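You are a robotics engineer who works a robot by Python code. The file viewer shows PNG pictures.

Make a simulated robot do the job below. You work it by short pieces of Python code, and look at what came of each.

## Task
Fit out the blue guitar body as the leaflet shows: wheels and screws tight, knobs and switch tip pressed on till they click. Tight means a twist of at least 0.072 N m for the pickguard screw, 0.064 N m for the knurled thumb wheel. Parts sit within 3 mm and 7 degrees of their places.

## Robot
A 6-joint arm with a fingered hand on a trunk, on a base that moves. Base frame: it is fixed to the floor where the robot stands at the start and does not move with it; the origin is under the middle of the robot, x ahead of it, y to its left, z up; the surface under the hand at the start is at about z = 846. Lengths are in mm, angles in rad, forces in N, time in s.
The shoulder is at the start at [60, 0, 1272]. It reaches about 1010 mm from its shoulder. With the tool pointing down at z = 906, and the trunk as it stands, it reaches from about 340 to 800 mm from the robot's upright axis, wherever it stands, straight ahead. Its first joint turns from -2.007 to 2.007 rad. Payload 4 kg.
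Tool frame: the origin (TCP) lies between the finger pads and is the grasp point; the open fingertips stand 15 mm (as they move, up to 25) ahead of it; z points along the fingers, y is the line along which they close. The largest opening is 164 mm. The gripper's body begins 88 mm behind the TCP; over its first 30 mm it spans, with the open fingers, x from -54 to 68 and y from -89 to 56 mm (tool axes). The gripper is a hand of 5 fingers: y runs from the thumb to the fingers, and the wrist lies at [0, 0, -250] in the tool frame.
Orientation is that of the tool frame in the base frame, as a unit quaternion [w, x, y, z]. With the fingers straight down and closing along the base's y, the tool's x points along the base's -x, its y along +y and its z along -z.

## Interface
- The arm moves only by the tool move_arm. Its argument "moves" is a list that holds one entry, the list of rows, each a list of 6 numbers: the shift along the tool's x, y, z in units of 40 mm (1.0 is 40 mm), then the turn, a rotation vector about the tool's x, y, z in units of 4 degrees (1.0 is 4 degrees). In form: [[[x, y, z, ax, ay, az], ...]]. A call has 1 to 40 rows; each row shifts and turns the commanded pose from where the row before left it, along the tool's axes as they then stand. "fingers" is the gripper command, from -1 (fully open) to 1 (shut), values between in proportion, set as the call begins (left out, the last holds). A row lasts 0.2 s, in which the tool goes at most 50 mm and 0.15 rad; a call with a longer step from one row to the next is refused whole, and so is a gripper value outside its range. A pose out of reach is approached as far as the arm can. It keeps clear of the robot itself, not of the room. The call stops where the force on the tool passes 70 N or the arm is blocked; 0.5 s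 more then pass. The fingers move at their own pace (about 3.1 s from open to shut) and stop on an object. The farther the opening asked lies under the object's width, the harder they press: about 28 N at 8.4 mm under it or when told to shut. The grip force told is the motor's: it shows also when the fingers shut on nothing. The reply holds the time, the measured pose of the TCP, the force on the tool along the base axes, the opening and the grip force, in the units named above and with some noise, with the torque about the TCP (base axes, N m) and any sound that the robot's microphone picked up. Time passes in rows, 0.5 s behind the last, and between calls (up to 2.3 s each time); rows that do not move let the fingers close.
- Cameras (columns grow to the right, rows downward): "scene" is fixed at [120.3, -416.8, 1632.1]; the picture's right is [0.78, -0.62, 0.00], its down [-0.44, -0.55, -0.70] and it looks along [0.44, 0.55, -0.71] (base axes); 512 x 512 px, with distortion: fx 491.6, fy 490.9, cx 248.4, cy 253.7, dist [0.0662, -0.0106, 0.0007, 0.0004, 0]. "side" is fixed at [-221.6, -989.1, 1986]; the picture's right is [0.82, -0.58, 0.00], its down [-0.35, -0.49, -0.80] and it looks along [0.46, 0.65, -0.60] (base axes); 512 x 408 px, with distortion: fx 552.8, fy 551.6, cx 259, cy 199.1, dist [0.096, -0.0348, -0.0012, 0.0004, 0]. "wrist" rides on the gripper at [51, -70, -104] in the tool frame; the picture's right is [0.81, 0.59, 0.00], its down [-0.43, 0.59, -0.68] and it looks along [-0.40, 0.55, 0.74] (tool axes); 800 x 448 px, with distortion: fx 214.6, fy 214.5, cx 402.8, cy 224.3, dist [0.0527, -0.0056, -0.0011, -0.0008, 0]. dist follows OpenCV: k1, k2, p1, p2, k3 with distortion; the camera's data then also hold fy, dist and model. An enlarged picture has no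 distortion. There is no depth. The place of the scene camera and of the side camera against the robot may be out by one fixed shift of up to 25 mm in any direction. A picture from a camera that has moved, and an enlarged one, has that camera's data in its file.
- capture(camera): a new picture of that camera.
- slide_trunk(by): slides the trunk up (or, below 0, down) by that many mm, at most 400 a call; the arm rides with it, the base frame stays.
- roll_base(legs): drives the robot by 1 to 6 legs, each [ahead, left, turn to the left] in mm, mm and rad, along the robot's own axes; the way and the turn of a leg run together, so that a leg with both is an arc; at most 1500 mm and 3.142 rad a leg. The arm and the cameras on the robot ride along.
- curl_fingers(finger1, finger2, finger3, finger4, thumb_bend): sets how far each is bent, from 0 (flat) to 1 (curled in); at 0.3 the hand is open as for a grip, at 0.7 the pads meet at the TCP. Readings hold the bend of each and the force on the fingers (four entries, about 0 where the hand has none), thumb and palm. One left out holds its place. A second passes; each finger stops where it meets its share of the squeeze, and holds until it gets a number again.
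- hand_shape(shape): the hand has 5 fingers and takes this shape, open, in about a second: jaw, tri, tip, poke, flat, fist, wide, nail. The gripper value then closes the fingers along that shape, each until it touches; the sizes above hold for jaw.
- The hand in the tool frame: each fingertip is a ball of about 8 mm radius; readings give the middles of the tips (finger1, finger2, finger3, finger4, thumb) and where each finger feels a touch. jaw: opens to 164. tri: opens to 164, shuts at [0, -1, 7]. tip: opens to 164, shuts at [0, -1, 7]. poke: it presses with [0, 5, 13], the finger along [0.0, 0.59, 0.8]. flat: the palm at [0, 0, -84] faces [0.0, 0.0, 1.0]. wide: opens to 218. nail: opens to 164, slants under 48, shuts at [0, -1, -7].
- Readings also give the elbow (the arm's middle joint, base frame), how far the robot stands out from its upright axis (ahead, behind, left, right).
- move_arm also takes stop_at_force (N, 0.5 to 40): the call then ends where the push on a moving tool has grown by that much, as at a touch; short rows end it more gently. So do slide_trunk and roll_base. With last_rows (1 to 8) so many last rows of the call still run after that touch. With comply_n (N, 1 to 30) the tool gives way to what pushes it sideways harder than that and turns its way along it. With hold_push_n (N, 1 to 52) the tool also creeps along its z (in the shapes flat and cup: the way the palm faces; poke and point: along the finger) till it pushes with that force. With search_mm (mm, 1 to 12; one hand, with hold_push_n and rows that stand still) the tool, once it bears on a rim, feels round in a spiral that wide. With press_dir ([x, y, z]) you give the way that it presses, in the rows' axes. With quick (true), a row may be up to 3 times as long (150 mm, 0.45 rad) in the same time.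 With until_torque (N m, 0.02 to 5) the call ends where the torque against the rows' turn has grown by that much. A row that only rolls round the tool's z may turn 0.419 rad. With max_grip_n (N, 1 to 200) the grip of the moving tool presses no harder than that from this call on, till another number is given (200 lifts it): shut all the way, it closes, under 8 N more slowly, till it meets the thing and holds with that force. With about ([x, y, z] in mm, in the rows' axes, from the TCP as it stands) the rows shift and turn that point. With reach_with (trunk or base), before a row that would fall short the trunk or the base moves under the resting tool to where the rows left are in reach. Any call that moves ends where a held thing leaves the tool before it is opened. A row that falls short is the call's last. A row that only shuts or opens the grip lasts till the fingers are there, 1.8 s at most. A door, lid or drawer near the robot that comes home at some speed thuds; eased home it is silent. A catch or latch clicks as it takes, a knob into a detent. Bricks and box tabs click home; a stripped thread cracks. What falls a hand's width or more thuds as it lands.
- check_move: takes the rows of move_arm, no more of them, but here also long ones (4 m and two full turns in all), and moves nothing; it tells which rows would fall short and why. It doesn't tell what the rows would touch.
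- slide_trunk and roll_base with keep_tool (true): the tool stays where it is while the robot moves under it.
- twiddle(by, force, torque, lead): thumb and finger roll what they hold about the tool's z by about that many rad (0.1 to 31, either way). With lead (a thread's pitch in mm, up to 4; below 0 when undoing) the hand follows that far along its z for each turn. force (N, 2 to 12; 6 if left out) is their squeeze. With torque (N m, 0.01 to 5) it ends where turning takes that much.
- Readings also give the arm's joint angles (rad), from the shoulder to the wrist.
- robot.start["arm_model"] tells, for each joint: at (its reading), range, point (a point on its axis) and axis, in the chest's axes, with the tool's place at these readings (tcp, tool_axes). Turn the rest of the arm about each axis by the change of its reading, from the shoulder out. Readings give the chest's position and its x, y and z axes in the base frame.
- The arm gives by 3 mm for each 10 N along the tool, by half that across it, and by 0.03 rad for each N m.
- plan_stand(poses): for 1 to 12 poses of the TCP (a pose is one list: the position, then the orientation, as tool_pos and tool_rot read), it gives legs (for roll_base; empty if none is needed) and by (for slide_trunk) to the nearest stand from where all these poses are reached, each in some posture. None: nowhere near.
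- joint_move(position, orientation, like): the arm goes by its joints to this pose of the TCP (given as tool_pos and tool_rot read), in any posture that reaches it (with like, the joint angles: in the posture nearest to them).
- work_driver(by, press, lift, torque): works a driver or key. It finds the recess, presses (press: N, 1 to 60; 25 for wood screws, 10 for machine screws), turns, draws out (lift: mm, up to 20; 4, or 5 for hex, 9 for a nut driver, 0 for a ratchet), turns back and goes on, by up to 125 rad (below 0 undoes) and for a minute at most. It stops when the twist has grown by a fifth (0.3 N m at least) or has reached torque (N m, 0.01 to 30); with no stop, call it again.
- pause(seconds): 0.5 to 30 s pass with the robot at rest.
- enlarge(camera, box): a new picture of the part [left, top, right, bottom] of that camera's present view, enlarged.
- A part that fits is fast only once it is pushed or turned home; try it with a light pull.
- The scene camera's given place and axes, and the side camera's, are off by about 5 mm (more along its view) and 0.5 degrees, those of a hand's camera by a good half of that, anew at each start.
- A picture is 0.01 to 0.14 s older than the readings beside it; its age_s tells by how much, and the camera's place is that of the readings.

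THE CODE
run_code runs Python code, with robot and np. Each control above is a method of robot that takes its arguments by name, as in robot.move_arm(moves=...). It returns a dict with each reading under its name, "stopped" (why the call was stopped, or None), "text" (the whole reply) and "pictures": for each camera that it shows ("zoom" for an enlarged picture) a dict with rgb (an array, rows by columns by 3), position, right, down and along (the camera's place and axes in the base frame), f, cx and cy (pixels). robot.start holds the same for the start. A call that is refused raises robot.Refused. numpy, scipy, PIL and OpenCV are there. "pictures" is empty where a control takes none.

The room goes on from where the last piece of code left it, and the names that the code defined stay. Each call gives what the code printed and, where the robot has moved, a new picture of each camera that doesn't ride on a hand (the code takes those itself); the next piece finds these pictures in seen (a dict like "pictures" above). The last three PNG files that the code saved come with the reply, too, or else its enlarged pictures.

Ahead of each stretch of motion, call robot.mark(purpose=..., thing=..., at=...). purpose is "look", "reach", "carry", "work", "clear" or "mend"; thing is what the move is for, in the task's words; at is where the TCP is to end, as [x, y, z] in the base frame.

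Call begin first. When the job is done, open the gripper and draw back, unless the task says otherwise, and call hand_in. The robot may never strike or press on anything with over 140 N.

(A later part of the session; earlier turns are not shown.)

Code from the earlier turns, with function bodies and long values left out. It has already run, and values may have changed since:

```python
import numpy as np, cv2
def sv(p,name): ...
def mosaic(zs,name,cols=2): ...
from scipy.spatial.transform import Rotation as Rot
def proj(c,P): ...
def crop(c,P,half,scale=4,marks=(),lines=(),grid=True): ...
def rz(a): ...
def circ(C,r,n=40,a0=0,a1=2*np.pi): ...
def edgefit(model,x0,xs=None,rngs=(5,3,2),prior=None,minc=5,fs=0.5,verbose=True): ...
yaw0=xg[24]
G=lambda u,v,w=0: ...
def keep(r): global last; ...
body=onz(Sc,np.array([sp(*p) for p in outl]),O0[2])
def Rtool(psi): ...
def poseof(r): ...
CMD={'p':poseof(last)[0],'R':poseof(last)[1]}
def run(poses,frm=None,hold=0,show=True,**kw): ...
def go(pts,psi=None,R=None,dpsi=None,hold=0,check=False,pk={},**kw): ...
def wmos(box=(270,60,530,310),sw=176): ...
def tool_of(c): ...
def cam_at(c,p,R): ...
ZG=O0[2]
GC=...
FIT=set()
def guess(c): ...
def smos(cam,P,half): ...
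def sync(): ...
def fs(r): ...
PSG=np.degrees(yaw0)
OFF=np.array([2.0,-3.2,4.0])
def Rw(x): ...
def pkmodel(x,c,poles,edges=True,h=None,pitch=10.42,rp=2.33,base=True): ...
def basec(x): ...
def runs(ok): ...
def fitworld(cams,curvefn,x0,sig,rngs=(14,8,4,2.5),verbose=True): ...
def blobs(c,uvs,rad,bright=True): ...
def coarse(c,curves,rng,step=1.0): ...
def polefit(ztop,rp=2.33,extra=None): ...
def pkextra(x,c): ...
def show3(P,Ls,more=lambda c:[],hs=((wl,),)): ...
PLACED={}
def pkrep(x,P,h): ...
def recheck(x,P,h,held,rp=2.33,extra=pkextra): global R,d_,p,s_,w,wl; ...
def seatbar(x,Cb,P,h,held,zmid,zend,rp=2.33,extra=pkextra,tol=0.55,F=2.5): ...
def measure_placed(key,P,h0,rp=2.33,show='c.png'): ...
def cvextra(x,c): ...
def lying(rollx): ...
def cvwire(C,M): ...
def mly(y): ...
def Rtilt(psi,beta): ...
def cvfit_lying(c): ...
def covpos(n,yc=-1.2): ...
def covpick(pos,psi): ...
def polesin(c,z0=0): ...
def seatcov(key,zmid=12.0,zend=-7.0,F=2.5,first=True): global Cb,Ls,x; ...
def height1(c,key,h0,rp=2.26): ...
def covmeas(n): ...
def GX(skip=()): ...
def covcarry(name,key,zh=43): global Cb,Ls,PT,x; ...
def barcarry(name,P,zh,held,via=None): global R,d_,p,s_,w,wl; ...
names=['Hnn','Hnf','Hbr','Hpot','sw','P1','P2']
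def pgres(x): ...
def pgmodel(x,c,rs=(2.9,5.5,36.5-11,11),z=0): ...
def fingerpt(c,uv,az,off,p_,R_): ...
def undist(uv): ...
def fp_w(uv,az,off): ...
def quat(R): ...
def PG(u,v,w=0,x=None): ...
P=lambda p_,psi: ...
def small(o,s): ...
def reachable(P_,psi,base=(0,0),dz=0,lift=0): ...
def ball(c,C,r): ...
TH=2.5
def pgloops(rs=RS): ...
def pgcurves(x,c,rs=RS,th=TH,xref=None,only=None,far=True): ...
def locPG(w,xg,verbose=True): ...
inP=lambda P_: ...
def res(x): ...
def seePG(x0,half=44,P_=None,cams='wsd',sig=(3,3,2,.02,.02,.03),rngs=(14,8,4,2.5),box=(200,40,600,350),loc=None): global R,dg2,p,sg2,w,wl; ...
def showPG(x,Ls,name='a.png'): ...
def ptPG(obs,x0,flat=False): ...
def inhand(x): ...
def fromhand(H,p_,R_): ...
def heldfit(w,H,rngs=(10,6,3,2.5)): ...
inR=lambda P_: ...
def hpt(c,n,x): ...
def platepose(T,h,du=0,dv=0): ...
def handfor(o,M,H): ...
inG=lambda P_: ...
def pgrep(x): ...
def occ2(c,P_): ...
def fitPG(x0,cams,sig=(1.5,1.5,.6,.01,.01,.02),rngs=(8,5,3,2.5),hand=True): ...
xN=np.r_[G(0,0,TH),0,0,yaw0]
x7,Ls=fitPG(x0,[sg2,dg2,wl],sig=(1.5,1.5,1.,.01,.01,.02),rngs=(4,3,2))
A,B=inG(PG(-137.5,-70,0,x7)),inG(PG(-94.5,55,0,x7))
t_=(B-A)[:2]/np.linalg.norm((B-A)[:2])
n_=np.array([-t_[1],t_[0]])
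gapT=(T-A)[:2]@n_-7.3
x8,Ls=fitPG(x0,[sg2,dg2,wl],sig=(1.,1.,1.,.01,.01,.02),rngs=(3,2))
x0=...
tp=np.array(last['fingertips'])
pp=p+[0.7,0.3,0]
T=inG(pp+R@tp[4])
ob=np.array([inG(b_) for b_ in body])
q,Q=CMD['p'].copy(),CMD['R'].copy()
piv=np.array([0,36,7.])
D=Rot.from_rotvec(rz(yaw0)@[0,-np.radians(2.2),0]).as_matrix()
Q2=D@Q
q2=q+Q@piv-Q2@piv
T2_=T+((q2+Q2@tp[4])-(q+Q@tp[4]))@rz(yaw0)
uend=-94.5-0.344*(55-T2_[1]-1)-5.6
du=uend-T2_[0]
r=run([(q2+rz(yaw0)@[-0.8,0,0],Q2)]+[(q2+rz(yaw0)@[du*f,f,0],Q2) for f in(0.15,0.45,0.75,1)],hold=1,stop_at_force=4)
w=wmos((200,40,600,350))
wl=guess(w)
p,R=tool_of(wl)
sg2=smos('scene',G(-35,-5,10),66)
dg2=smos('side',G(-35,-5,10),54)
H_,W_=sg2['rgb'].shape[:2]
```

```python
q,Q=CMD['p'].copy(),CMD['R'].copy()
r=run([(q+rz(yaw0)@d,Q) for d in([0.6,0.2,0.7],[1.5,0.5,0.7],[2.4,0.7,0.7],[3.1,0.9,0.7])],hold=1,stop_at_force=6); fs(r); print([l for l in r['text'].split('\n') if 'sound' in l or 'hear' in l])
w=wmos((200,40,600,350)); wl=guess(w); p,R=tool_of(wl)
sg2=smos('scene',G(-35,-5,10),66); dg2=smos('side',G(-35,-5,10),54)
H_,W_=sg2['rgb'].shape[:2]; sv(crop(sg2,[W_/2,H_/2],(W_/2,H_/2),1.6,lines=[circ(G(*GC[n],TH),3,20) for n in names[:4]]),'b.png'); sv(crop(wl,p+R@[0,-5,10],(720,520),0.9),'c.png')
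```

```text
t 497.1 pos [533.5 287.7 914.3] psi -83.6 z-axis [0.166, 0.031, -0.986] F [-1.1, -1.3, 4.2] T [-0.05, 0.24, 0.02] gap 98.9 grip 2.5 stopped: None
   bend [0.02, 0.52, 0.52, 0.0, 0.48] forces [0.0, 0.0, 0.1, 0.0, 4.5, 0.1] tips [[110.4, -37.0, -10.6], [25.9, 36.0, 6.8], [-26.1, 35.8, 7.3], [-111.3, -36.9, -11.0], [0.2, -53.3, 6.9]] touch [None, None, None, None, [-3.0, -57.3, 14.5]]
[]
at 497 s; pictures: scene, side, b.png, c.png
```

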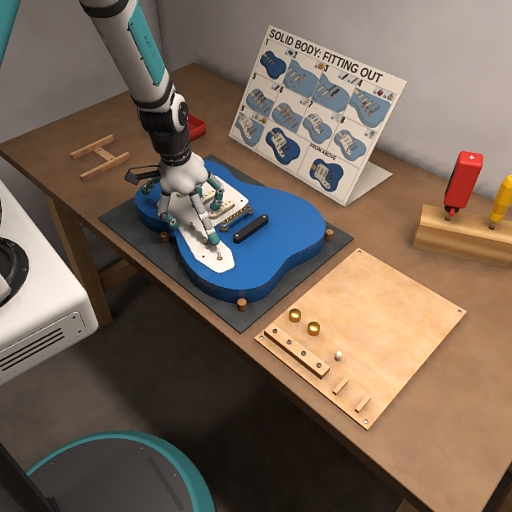

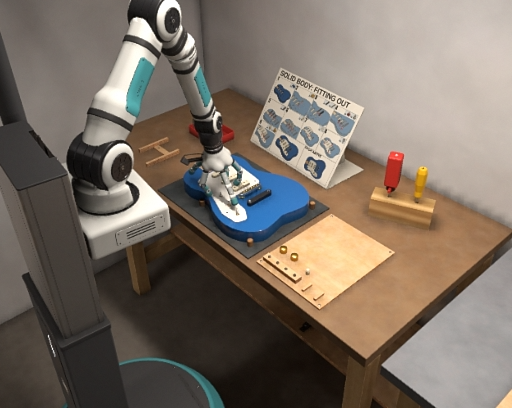

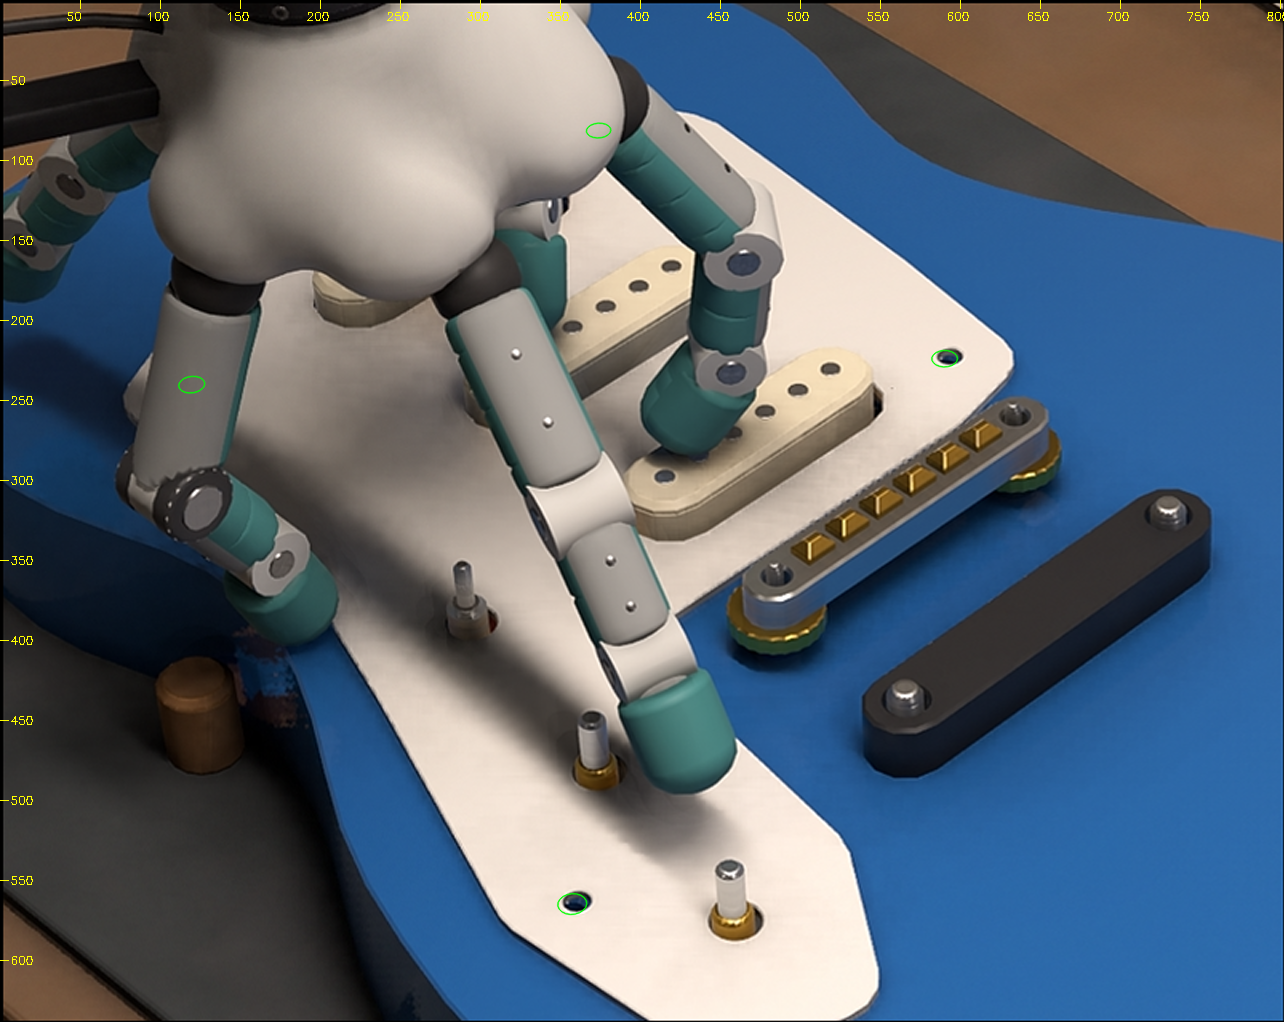

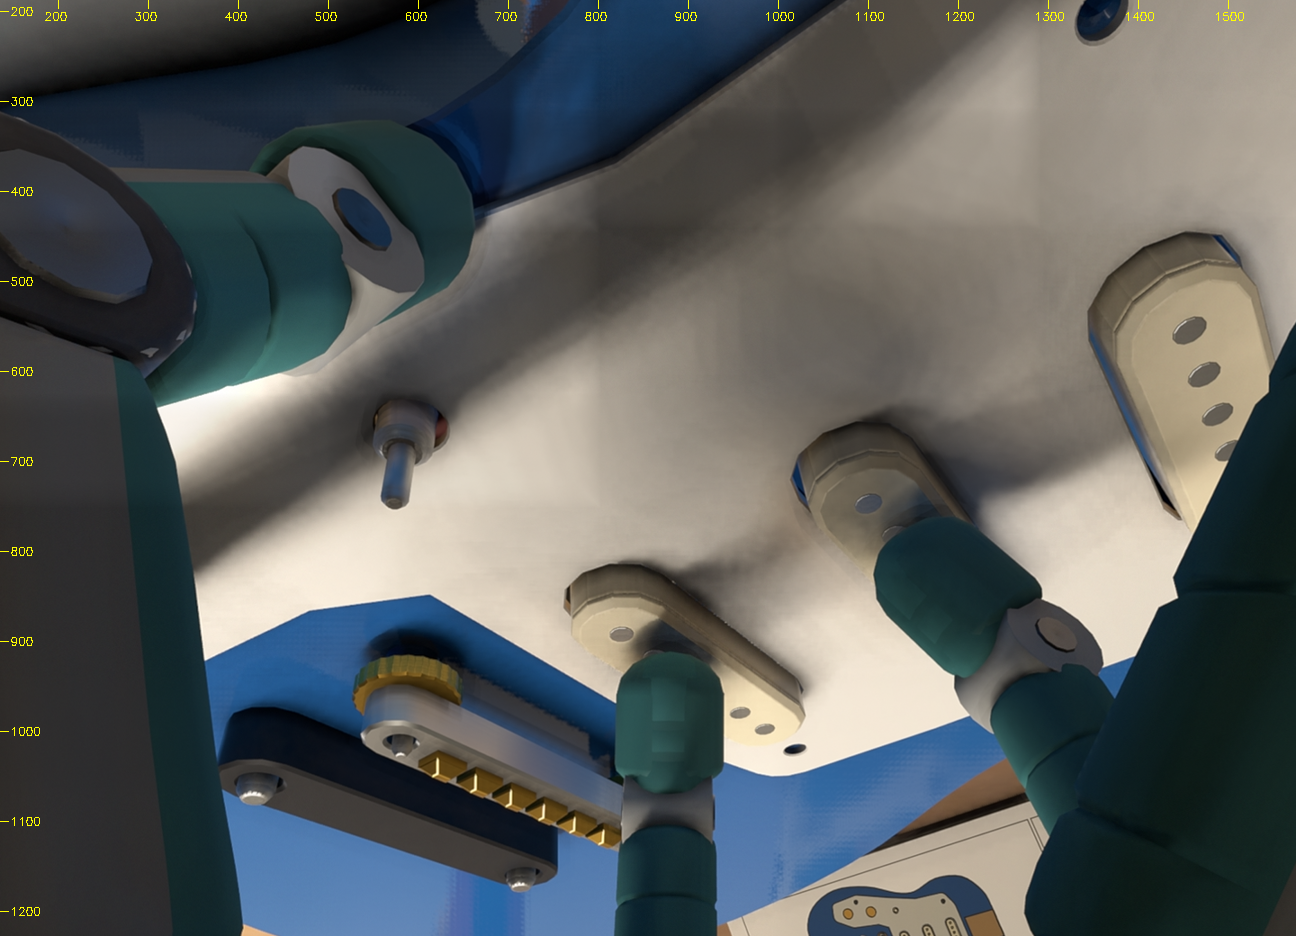

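```python
x0=np.r_[G(1.2,0,TH),0,0,yaw0]
def fitPGflat(cams,x0,hand=True):
    K=[]; only=['Hnn','Hnf','Hbr','Hpot']
    def curves(x,c):
        L=pgcurves(x,c,xref=x0,only=only,far=False)
        for n in only:
            cp=Rw(x0).T@(c['position']-x0[:3]); a=np.arctan2(cp[1]-GC[n][1],cp[0]-GC[n][0])
        return L
    for c in cams:
        hh,ww=c['rgb'].shape[:2]
        for j,L in enumerate(curves(x0,c)):
            uv=proj(c,L); ok=(uv[:,0]>6)&(uv[:,1]>6)&(uv[:,0]<ww-6)&(uv[:,1]<hh-6)
            if hand: ok&=~occ2(c,L)
            K+=[(c,j,r_) for r_ in runs(ok)]
    X=lambda y:np.r_[y[:2],ZG+TH,0,0,y[2]]
    def mod(y):
        D={id(c):curves(X(y),c) for c in cams}; return [(c,D[id(c)][j][r_]) for c,j,r_ in K]
    y=edgefit(mod,x0[[0,1,5]],xs=[1,1,.01],rngs=(4,3,2),fs=1.0); return X(y),mod(y)
x9,Ls=fitPGflat([sg2,dg2],x0)
for n in names: print(n,inG(PG(*GC[n],0,x9))-[*GC[n],0])
w2=wmos((470,20,620,130)); wl2=cam_at(w2,p,R)
mosaic([crop(c,G(*GC[n],TH),(22,16),9,lines=[circ(PG(*GC[n],0,x9),2.96,30)],grid=False) for c in(sg2,dg2) for n in('Hbr','Hpot')]+[crop(wl2,G(*GC['Hnn'],TH),(66,48),3,grid=False),crop(wl,G(*GC['Hbr'],TH),(33,24),6,grid=False)],'a.png',2)
```

```text
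edgefit n 56 med|r| 0.20 inl 1.00
Hnn [ 1.5  -0.19  2.5 ]
Hnf [ 1.5  -0.31  2.5 ]
Hbr [ 1.39 -0.31  2.5 ]
Hpot [ 1.32 -0.14  2.5 ]
sw [ 1.4  -0.18  2.5 ]
P1 [ 1.34 -0.16  2.5 ]
P2 [ 1.29 -0.16  2.5 ]
at 497 s; pictures: a.png
```

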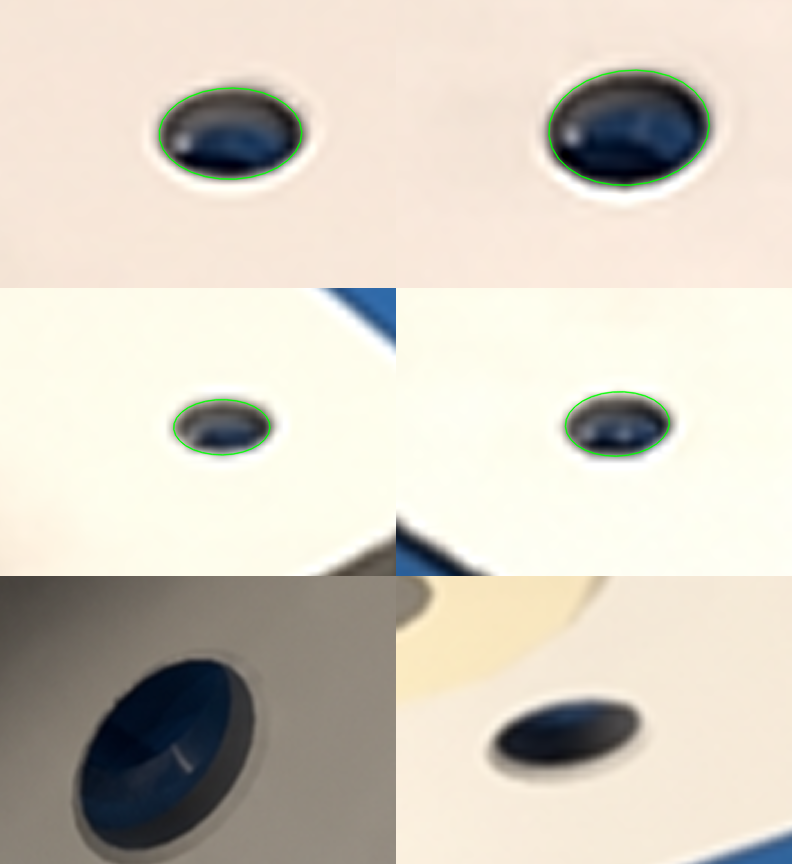

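```python
FIT.add('guard'); q,Q=CMD['p'].copy(),CMD['R'].copy(); U=rz(yaw0)
robot.mark(purpose='work',thing='pickguard',at=list(q+U@[16,0,2]))
r=run([(q+U@d,Q) for d in([-0.5,0,3],[1,0,6.5],[8,0,8],[15,0,7.5],[17,0,6])],show=False)
r=run([(q+U@[17,0,z],Q) for z in(4.8,3.8,3,2.3,1.6,0.9,0.2)],stop_at_force=3.0); fs(r)
def plate_now(show=True,hand=True,x0=None):
    global sg2,dg2
    sg2=smos('scene',G(-35,-5,10),66); dg2=smos('side',G(-35,-5,10),54)
    x,Ls=fitPGflat([sg2,dg2],x9 if x0 is None else x0,hand); print([np.round((inG(PG(*GC[n],0,x))-[*GC[n],0])[:2],2).tolist() for n in names[:4]]); return x
pr,R=poseof(last); p=pr+OFF; x9=plate_now(); sv(sg2,'b.png')
```

```text
t 500.2 pos [550.  291.3 917.3] psi -83.6 z-axis [0.17, 0.029, -0.985] F [0.2, -0.3, 1.7] T [-0.02, 0.12, -0.01] gap 99.0 grip 1.3 stopped: stopped in row 6: the force on the tool changed by as much as was asked; the commanded pose now lies on the row's line, as far along as the tool got
   bend [0.02, 0.52, 0.52, 0.0, 0.47] forces [0.0, 0.0, 0.1, 0.1, 2.2, 0.0] tips [[110.4, -37.0, -10.6], [25.9, 36.0, 6.8], [-26.1, 35.8, 7.3], [-111.3, -36.9, -11.0], [-0.1, -55.0, 6.9]] touch [None, None, None, None, [-2.7, -59.4, 14.9]]
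edgefit n 62 med|r| 0.18 inl 0.98
[[1.42, -0.19], [1.42, -0.26], [1.35, -0.26], [1.31, -0.16]]
at 500 s; pictures: scene, side, b.png
```

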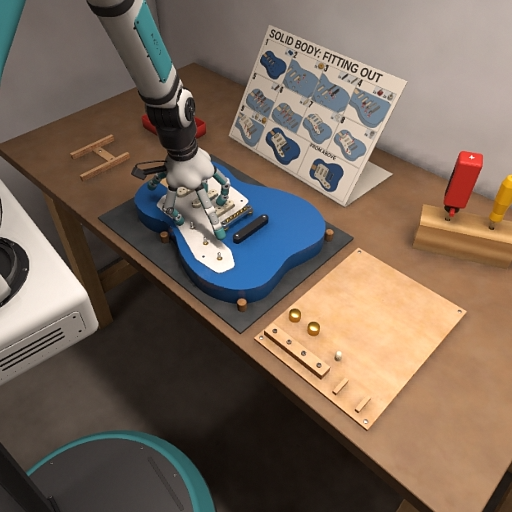

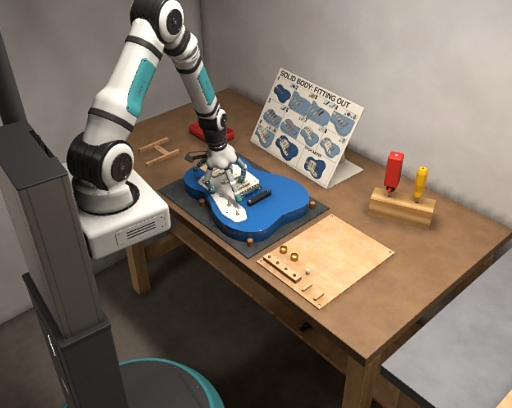

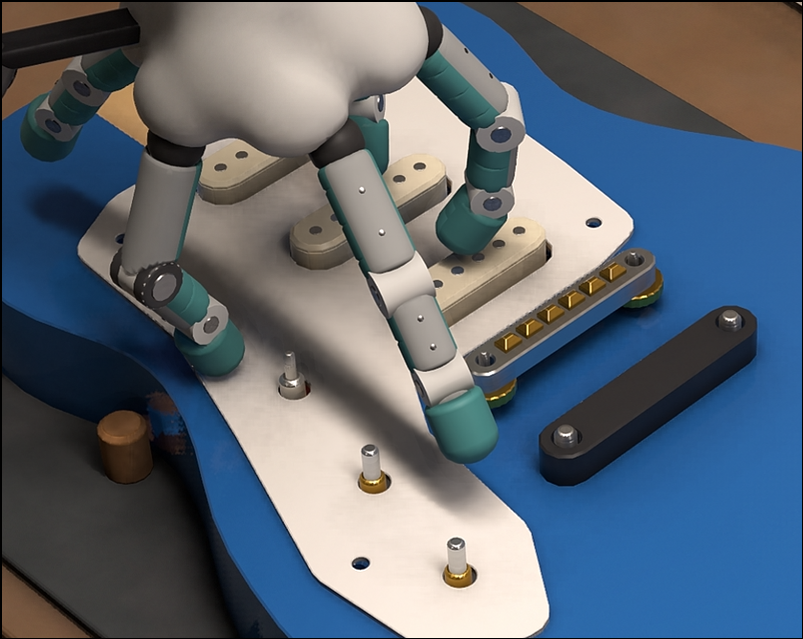

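```python
q,Q=CMD['p'].copy(),CMD['R'].copy()
r=run([(q+U@d,Q) for d in([0,0,-0.6],[-0.8,0.1,-0.7],[-1.6,0.15,-0.7])],hold=1); fs(r)
pr,R=poseof(last); p=pr+OFF; x9=plate_now()
```

```text
t 501.5 pos [548.6 289.8 917.1] psi -83.5 z-axis [0.165, 0.029, -0.986] F [0.0, -0.9, 3.2] T [-0.06, 0.14, 0.06] gap 99.0 grip 1.9 stopped: None
   bend [0.02, 0.52, 0.52, 0.0, 0.48] forces [0.1, 0.0, 0.0, 0.0, 2.8, 0.0] tips [[110.4, -37.0, -10.6], [25.9, 36.0, 6.8], [-26.1, 35.8, 7.3], [-111.3, -36.9, -11.0], [-0.1, -55.0, 6.9]] touch [None, None, None, None, [-2.6, -59.6, 16.9]]
edgefit n 61 med|r| 0.19 inl 0.90
[[1.42, -0.18], [1.43, -0.26], [1.35, -0.26], [1.31, -0.15]]
at 501 s; pictures: scene, side, 1550_zoom.png, 1551_zoom.png, 1552_zoom.png
```

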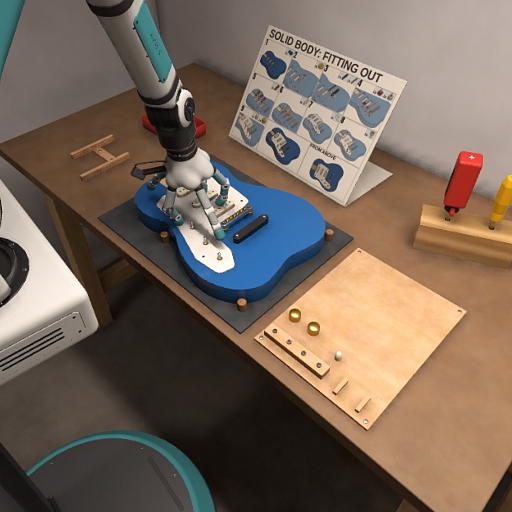

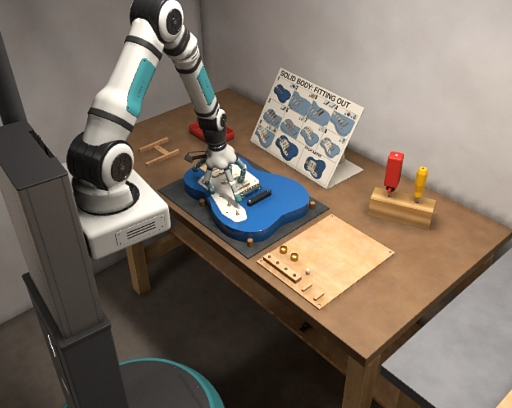

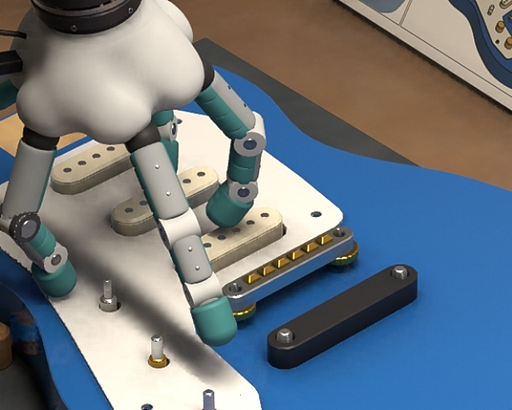

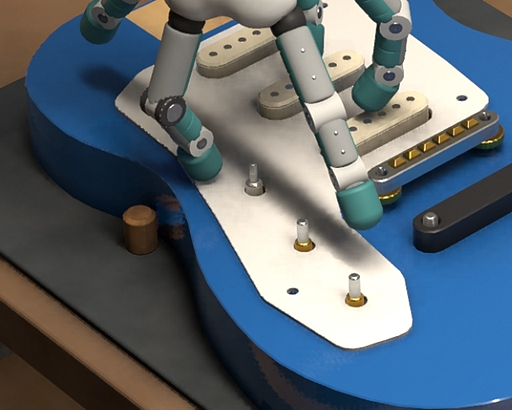

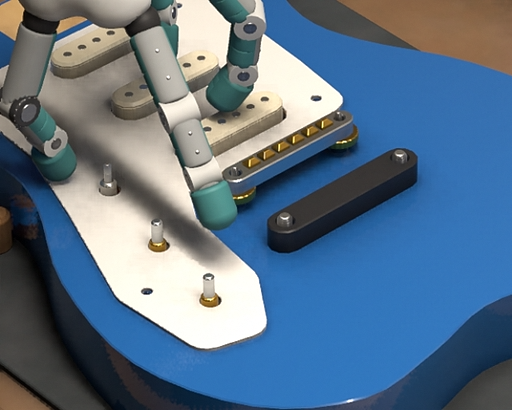

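```python
sync(); CMD['p']+=[0.7,0.3,0]; q,Q=CMD['p'].copy(),CMD['R'].copy(); tp=np.array([[26,36,6.9],[-26,36,6.9]])
Rq=Rot.from_rotvec(U@[0,np.radians(5),0]).as_matrix()@Rtool(PSG-90-5.4); print(Rq[:,2])
edge=lambda v:69+(v+15)*10.5/111+1.4
mid=G(edge(27)+9,27-0.85,13.5); pq=mid-Rq@tp.mean(0); print(inG(pq),[inG(pq+Rq@t) for t in last['fingertips']])
robot.mark(purpose='work',thing='pickguard',at=list(pq))
r=go([q+[0,0,16],np.r_[pq[:2],q[2]+16],pq],R=Rq,pk=dict(v=25,blend=14,turn=(0.1,0.9)),show=False)
r=run([(pq+[0,0,-z],Rq) for z in(1.2,2.2,3,3.7,4.4,5.1,5.8,6.5)],stop_at_force=2.0); fs(r)
w=wmos((200,40,600,350)); wl=guess(w); p,R=tool_of(wl); x9=plate_now(); print([inG(p+R@t) for t in last['fingertips']])
mosaic([crop(sg2,G(60,25,5),(200,170),2),crop(wl,p+R@[0,36,8],(400,300),1.1)],'a.png')
```

```text
[-0.09 -0.01 -1.  ]
[48.27 29.54 23.5 ] [array([ 22.85, 142.93,  36.36]), array([85.81, 51.94, 13.39]), array([80.69,  0.18, 13.33]), array([  2.2 , -77.8 ,  38.57]), array([-6.89, 34.61, 21.4 ])]
t 505.3 pos [636.1 298.5 907.3] psi -88.6 z-axis [-0.073, -0.007, -0.997] F [-0.3, 0.0, 0.4] T [0.02, -0.03, -0.03] gap 99.0 grip 0.2 stopped: stopped in row 8: the force on the tool changed by as much as was asked; the commanded pose now lies on the row's line, as far along as the tool got
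   bend [0.02, 0.52, 0.52, 0.0, 0.47] forces [0.0, 0.7, 0.0, 0.1, 0.1, 0.0] tips [[110.4, -37.0, -10.6], [27.1, 37.1, 6.0], [-26.5, 36.6, 5.8], [-111.3, -36.9, -11.0], [-0.1, -55.0, 6.9]] touch [None, [22.9, 39.3, 15.9], None, None, None]
edgefit n 50 med|r| 0.15 inl 1.00
[[1.46, -0.25], [1.46, -0.41], [1.31, -0.41], [1.22, -0.19]]
[array([ 23.03, 142.15,  30.96]), array([87.53, 52.27,  9.37]), array([82.01, -1.05,  9.91]), array([  2.32, -78.57,  32.61]), array([-6.53, 33.86, 15.47])]
at 505 s; pictures: scene, side, a.png
```

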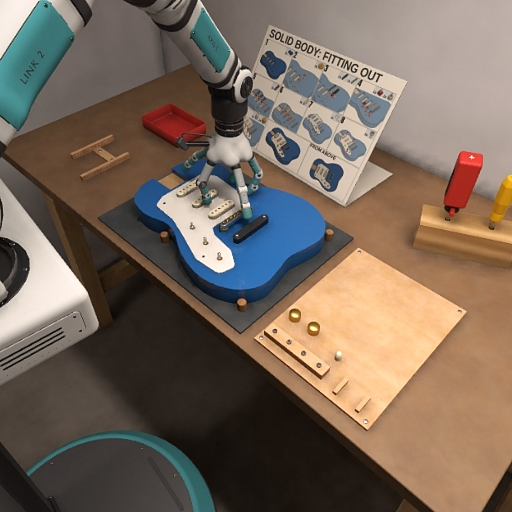

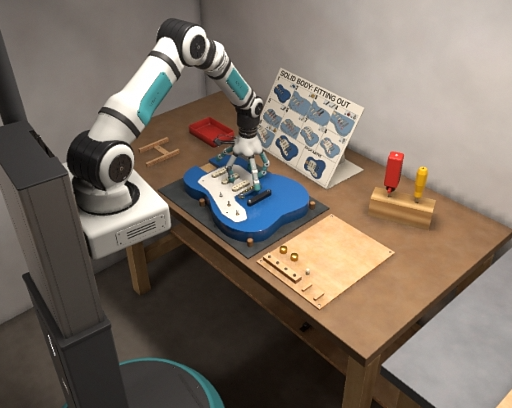

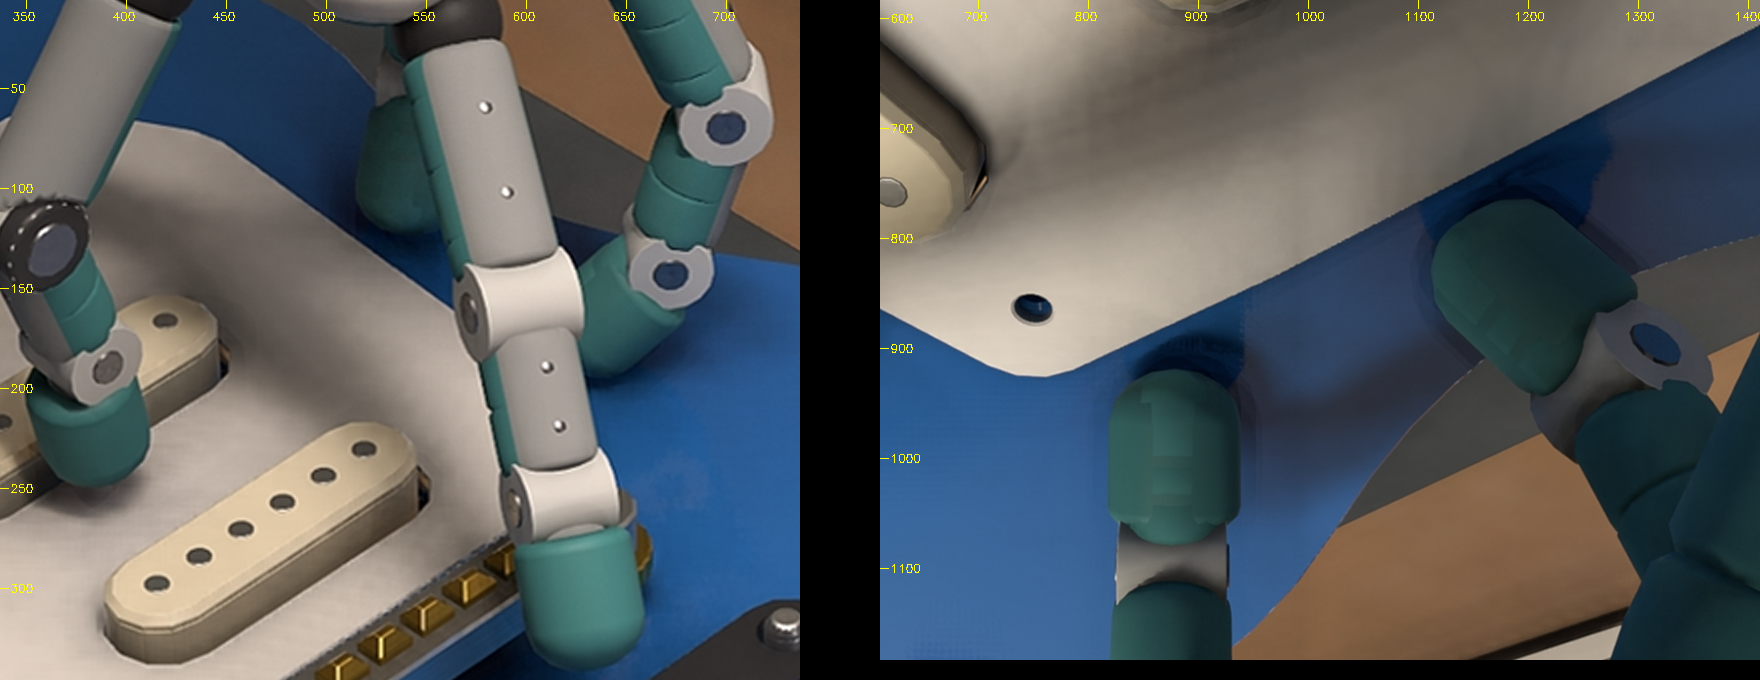

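```python
Q=CMD['R'].copy()
def offs(x): return np.array([(inG(PG(*GC[n],0,x))-[*GC[n],0])[:2] for n in names[:4]])
for st in ([-2,-4.5],[-1.2],[-1.2],[-1.0],[-1.0],[-1.0]):
    q=CMD['p'].copy(); r=run([(q+U@[d,0,0],Q) for d in st],show=False); print(r['tool_pos'],r['wrist_force'],r['finger forces'],r['touch'])
    pr,R=poseof(last); p=pr+OFF; x9=plate_now(); e=offs(x9)
    if e[:,0].mean()<1.15: break
w=wmos((300,100,560,300)); sv(w,'b.png')
```

```text
Traceback (most recent call last):
  File "code170", line 4, in <module>
    q=CMD['p'].copy(); r=run([(q+U@[d,0,0],Q) for d in st],show=False); print(r['tool_pos'],r['wrist_force'],r['finger forces'],r['touch'])
                                                                                                                                ~^^^^^^^^^
KeyError: 'touch'
at 506 s; pictures: scene, side
```

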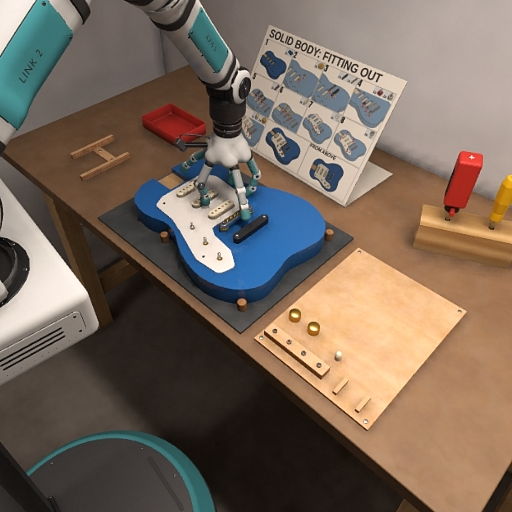

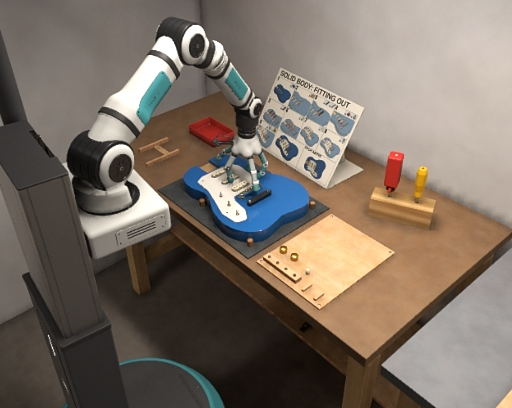

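```python
print(last['tool_pos'],last['finger forces']); pr,R=poseof(last); p=pr+OFF; x9=plate_now(); e=offs(x9)
for st in (-1.2,-1.2,-1.0,-1.0,-1.0):
    if e[:,0].mean()<1.15: break
    q=CMD['p'].copy(); r=run([(q+U@[st,0,0],Q)],show=False); print(r['tool_pos'],r['wrist_force'],r['finger forces'],r.get('touch'))
    pr,R=poseof(last); p=pr+OFF; x9=plate_now(); e=offs(x9)
w=wmos((300,100,560,300)); sv(w,'b.png')
```

```text
[631.7, 297.6, 908.3] [0.0, 0.2, 0.3, 0.0, 0.1, 0.0]
edgefit n 50 med|r| 0.13 inl 1.00
[[0.81, -0.27], [0.81, -0.15], [0.93, -0.15], [0.99, -0.32]]
at 506 s; pictures: b.png
```

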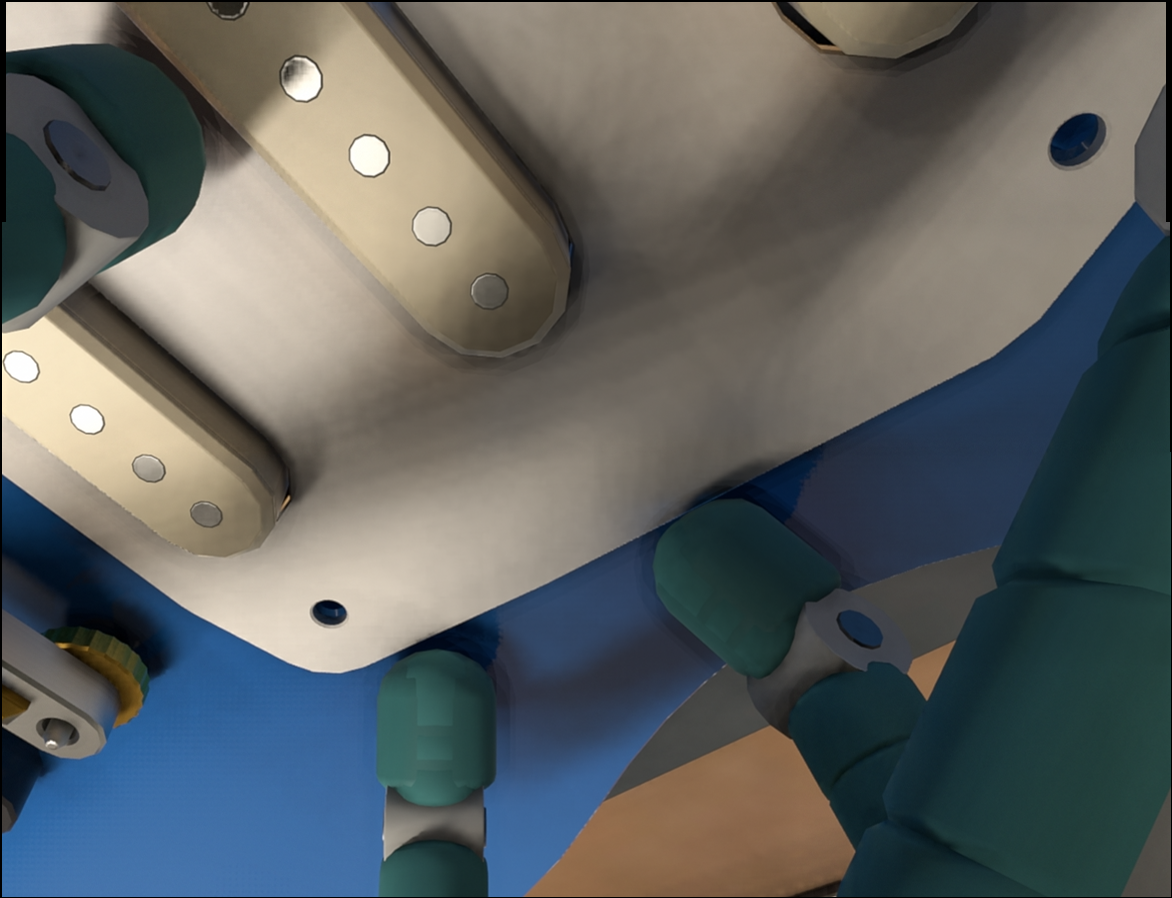

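```python
q=CMD['p'].copy(); r=run([(q+U@[-0.9,0.05,0],Q)],show=False); print(r['tool_pos'],r['wrist_force'],r['finger forces'],r.get('touch'))
pr,R=poseof(last); p=pr+OFF; x9=plate_now(); e=offs(x9)
w=wmos((300,100,560,300)); wl=guess(w)
mosaic([crop(wl,G(*GC[n],TH),(50,40),6,grid=False) for n in('Hbr','Hnf')]+[crop(c,G(*GC['Hpot'],TH),(25,20),12,grid=False) for c in(sg2,dg2)],'b.png')
```

```text
[631.5, 297.2, 907.5] [-0.8, 0.2, 0.9] [0.1, 0.7, 0.1, 0.0, 0.1, 0.0] [None, [22.3, 40.0, 15.8], None, None, None]
edgefit n 50 med|r| 0.13 inl 1.00
[[0.74, -0.28], [0.74, -0.12], [0.89, -0.12], [0.97, -0.34]]
at 507 s; pictures: scene, side, b.png
```

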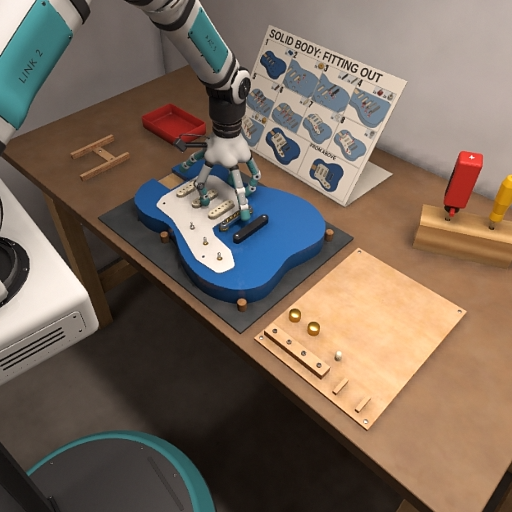

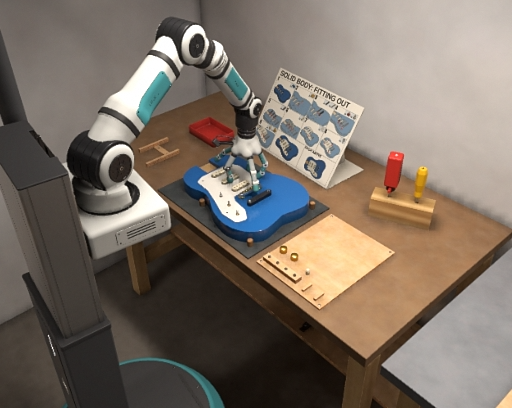

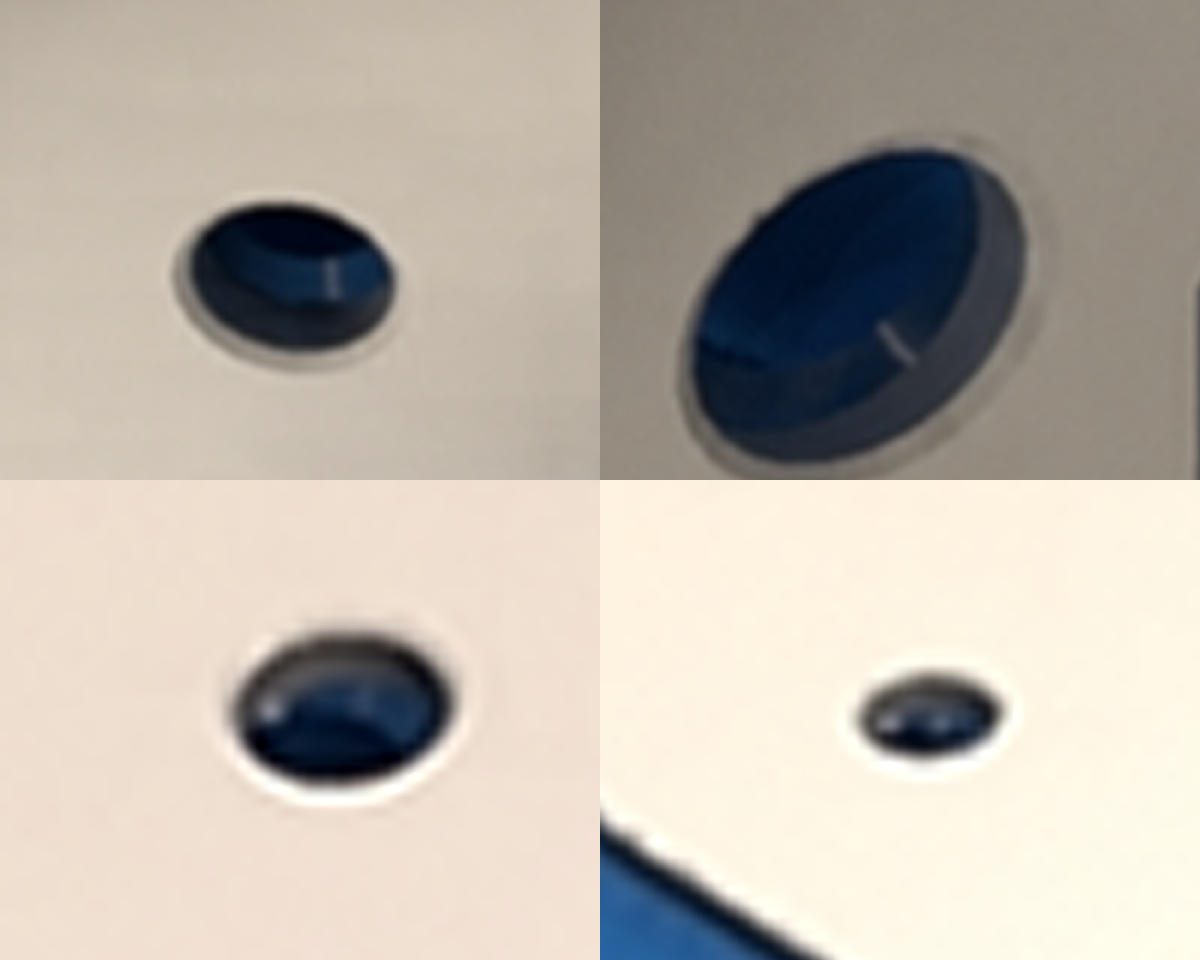

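```python
q=CMD['p'].copy(); r=run([(q+U@[-0.9,0.05,0],Q)],show=False); print(r['tool_pos'],r['wrist_force'],r['finger forces'],r.get('touch'))
pr,R=poseof(last); p=pr+OFF; x9=plate_now(); e=offs(x9)
w=wmos((300,100,560,300)); wl=guess(w)
mosaic([crop(wl,G(*GC[n],TH),(50,40),6,grid=False) for n in('Hbr','Hnf')]+[crop(c,G(*GC['Hpot'],TH),(25,20),12,grid=False) for c in(sg2,dg2)],'b.png')
```

```text
[629.5, 298.0, 908.3] [0.6, -0.5, 1.0] [0.0, 1.3, 0.0, 0.0, 0.1, 0.1] [None, [21.5, 39.8, 16.6], None, None, None]
edgefit n 50 med|r| 0.13 inl 1.00
[[0.74, -0.28], [0.74, -0.12], [0.89, -0.12], [0.97, -0.34]]
at 508 s; pictures: scene, side, b.png
```

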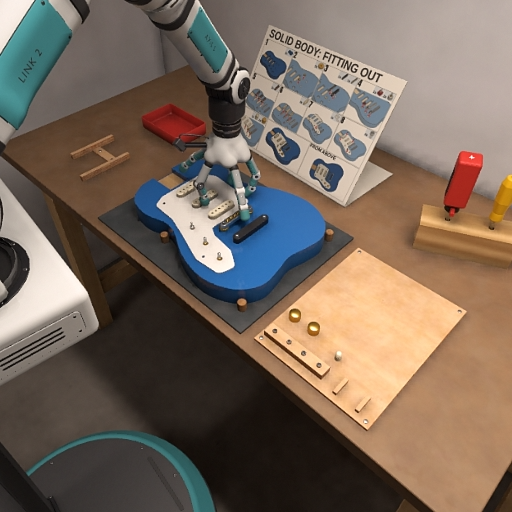

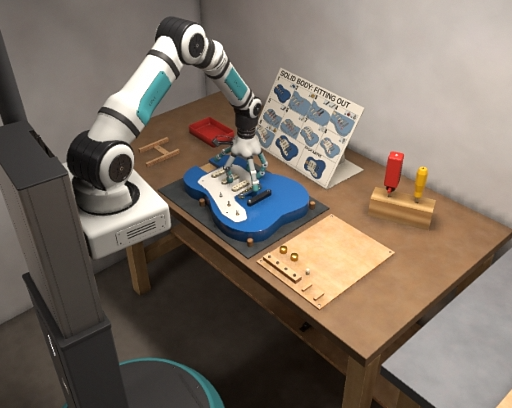

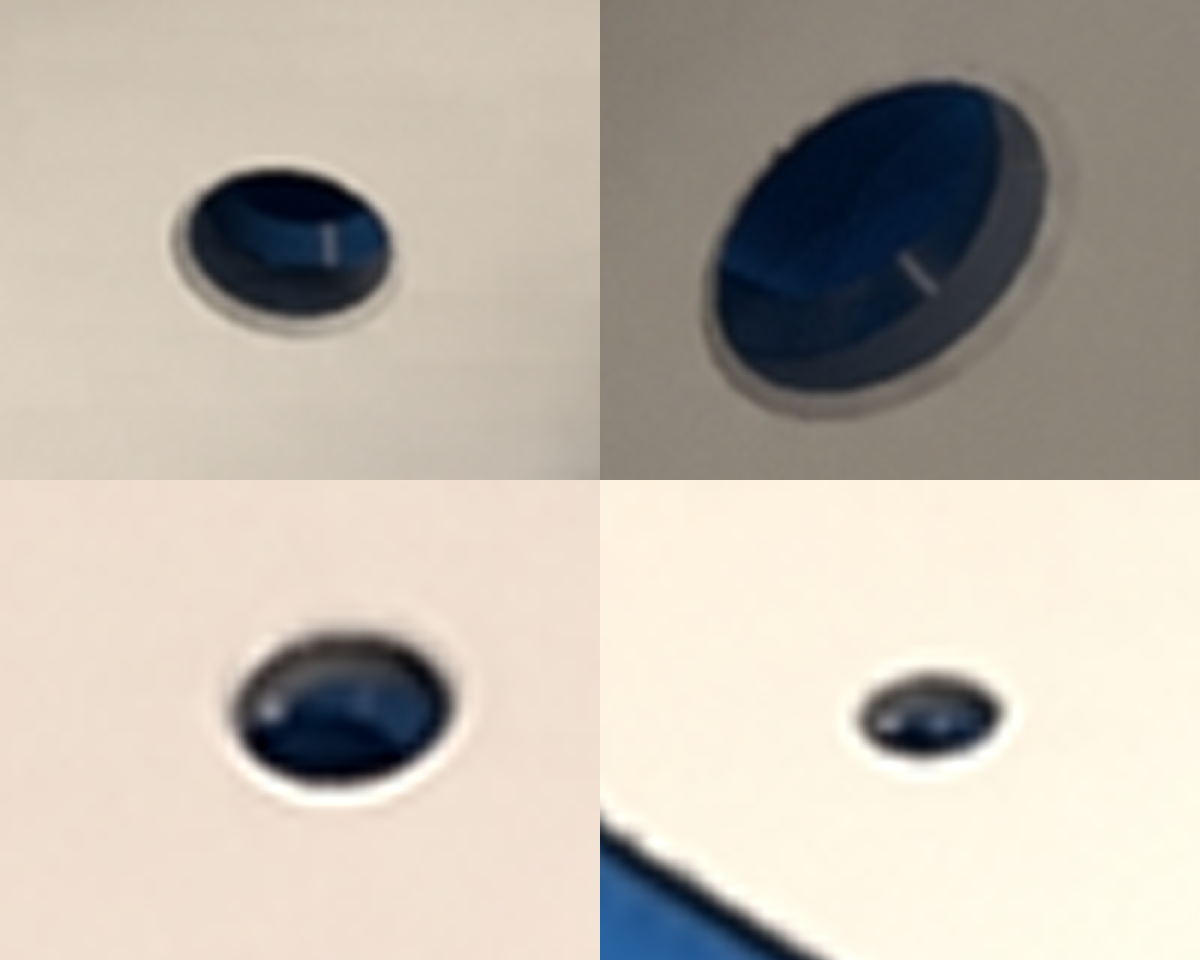

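```python
def holepx(w,n):
    c=guess(w); uv=proj(c,G(*GC[n],TH)); x0,y0=int(uv[0])-60,int(uv[1])-60; g=w['rgb'][y0:y0+120,x0:x0+120].astype(float); m=(g[...,0]<60); yy,xx=np.nonzero(m); return np.round([x0+xx.mean(),y0+yy.mean()],1)
print(holepx(w,'Hbr'))
q=CMD['p'].copy(); r=run([(q+U@[-1.0,0.05,0.3],Q)],hold=1,show=False); print(r['tool_pos'],r['wrist_force'],r['finger forces'],r.get('touch'))
pr,R=poseof(last); p=pr+OFF; x9=plate_now(); e=offs(x9)
w=wmos((300,100,560,300)); print(holepx(w,'Hbr')); sv(w,'b.png')
```

```text
[337.5 645.9]
[629.3, 298.2, 907.9] [-0.2, 0.4, -0.3] [0.0, 0.2, 0.4, 0.0, 0.0, 0.0] None
edgefit n 50 med|r| 0.16 inl 1.00
[[0.57, -0.34], [0.57, -0.15], [0.75, -0.15], [0.86, -0.42]]
[336.5 650.1]
at 508 s; pictures: scene, side, b.png
```

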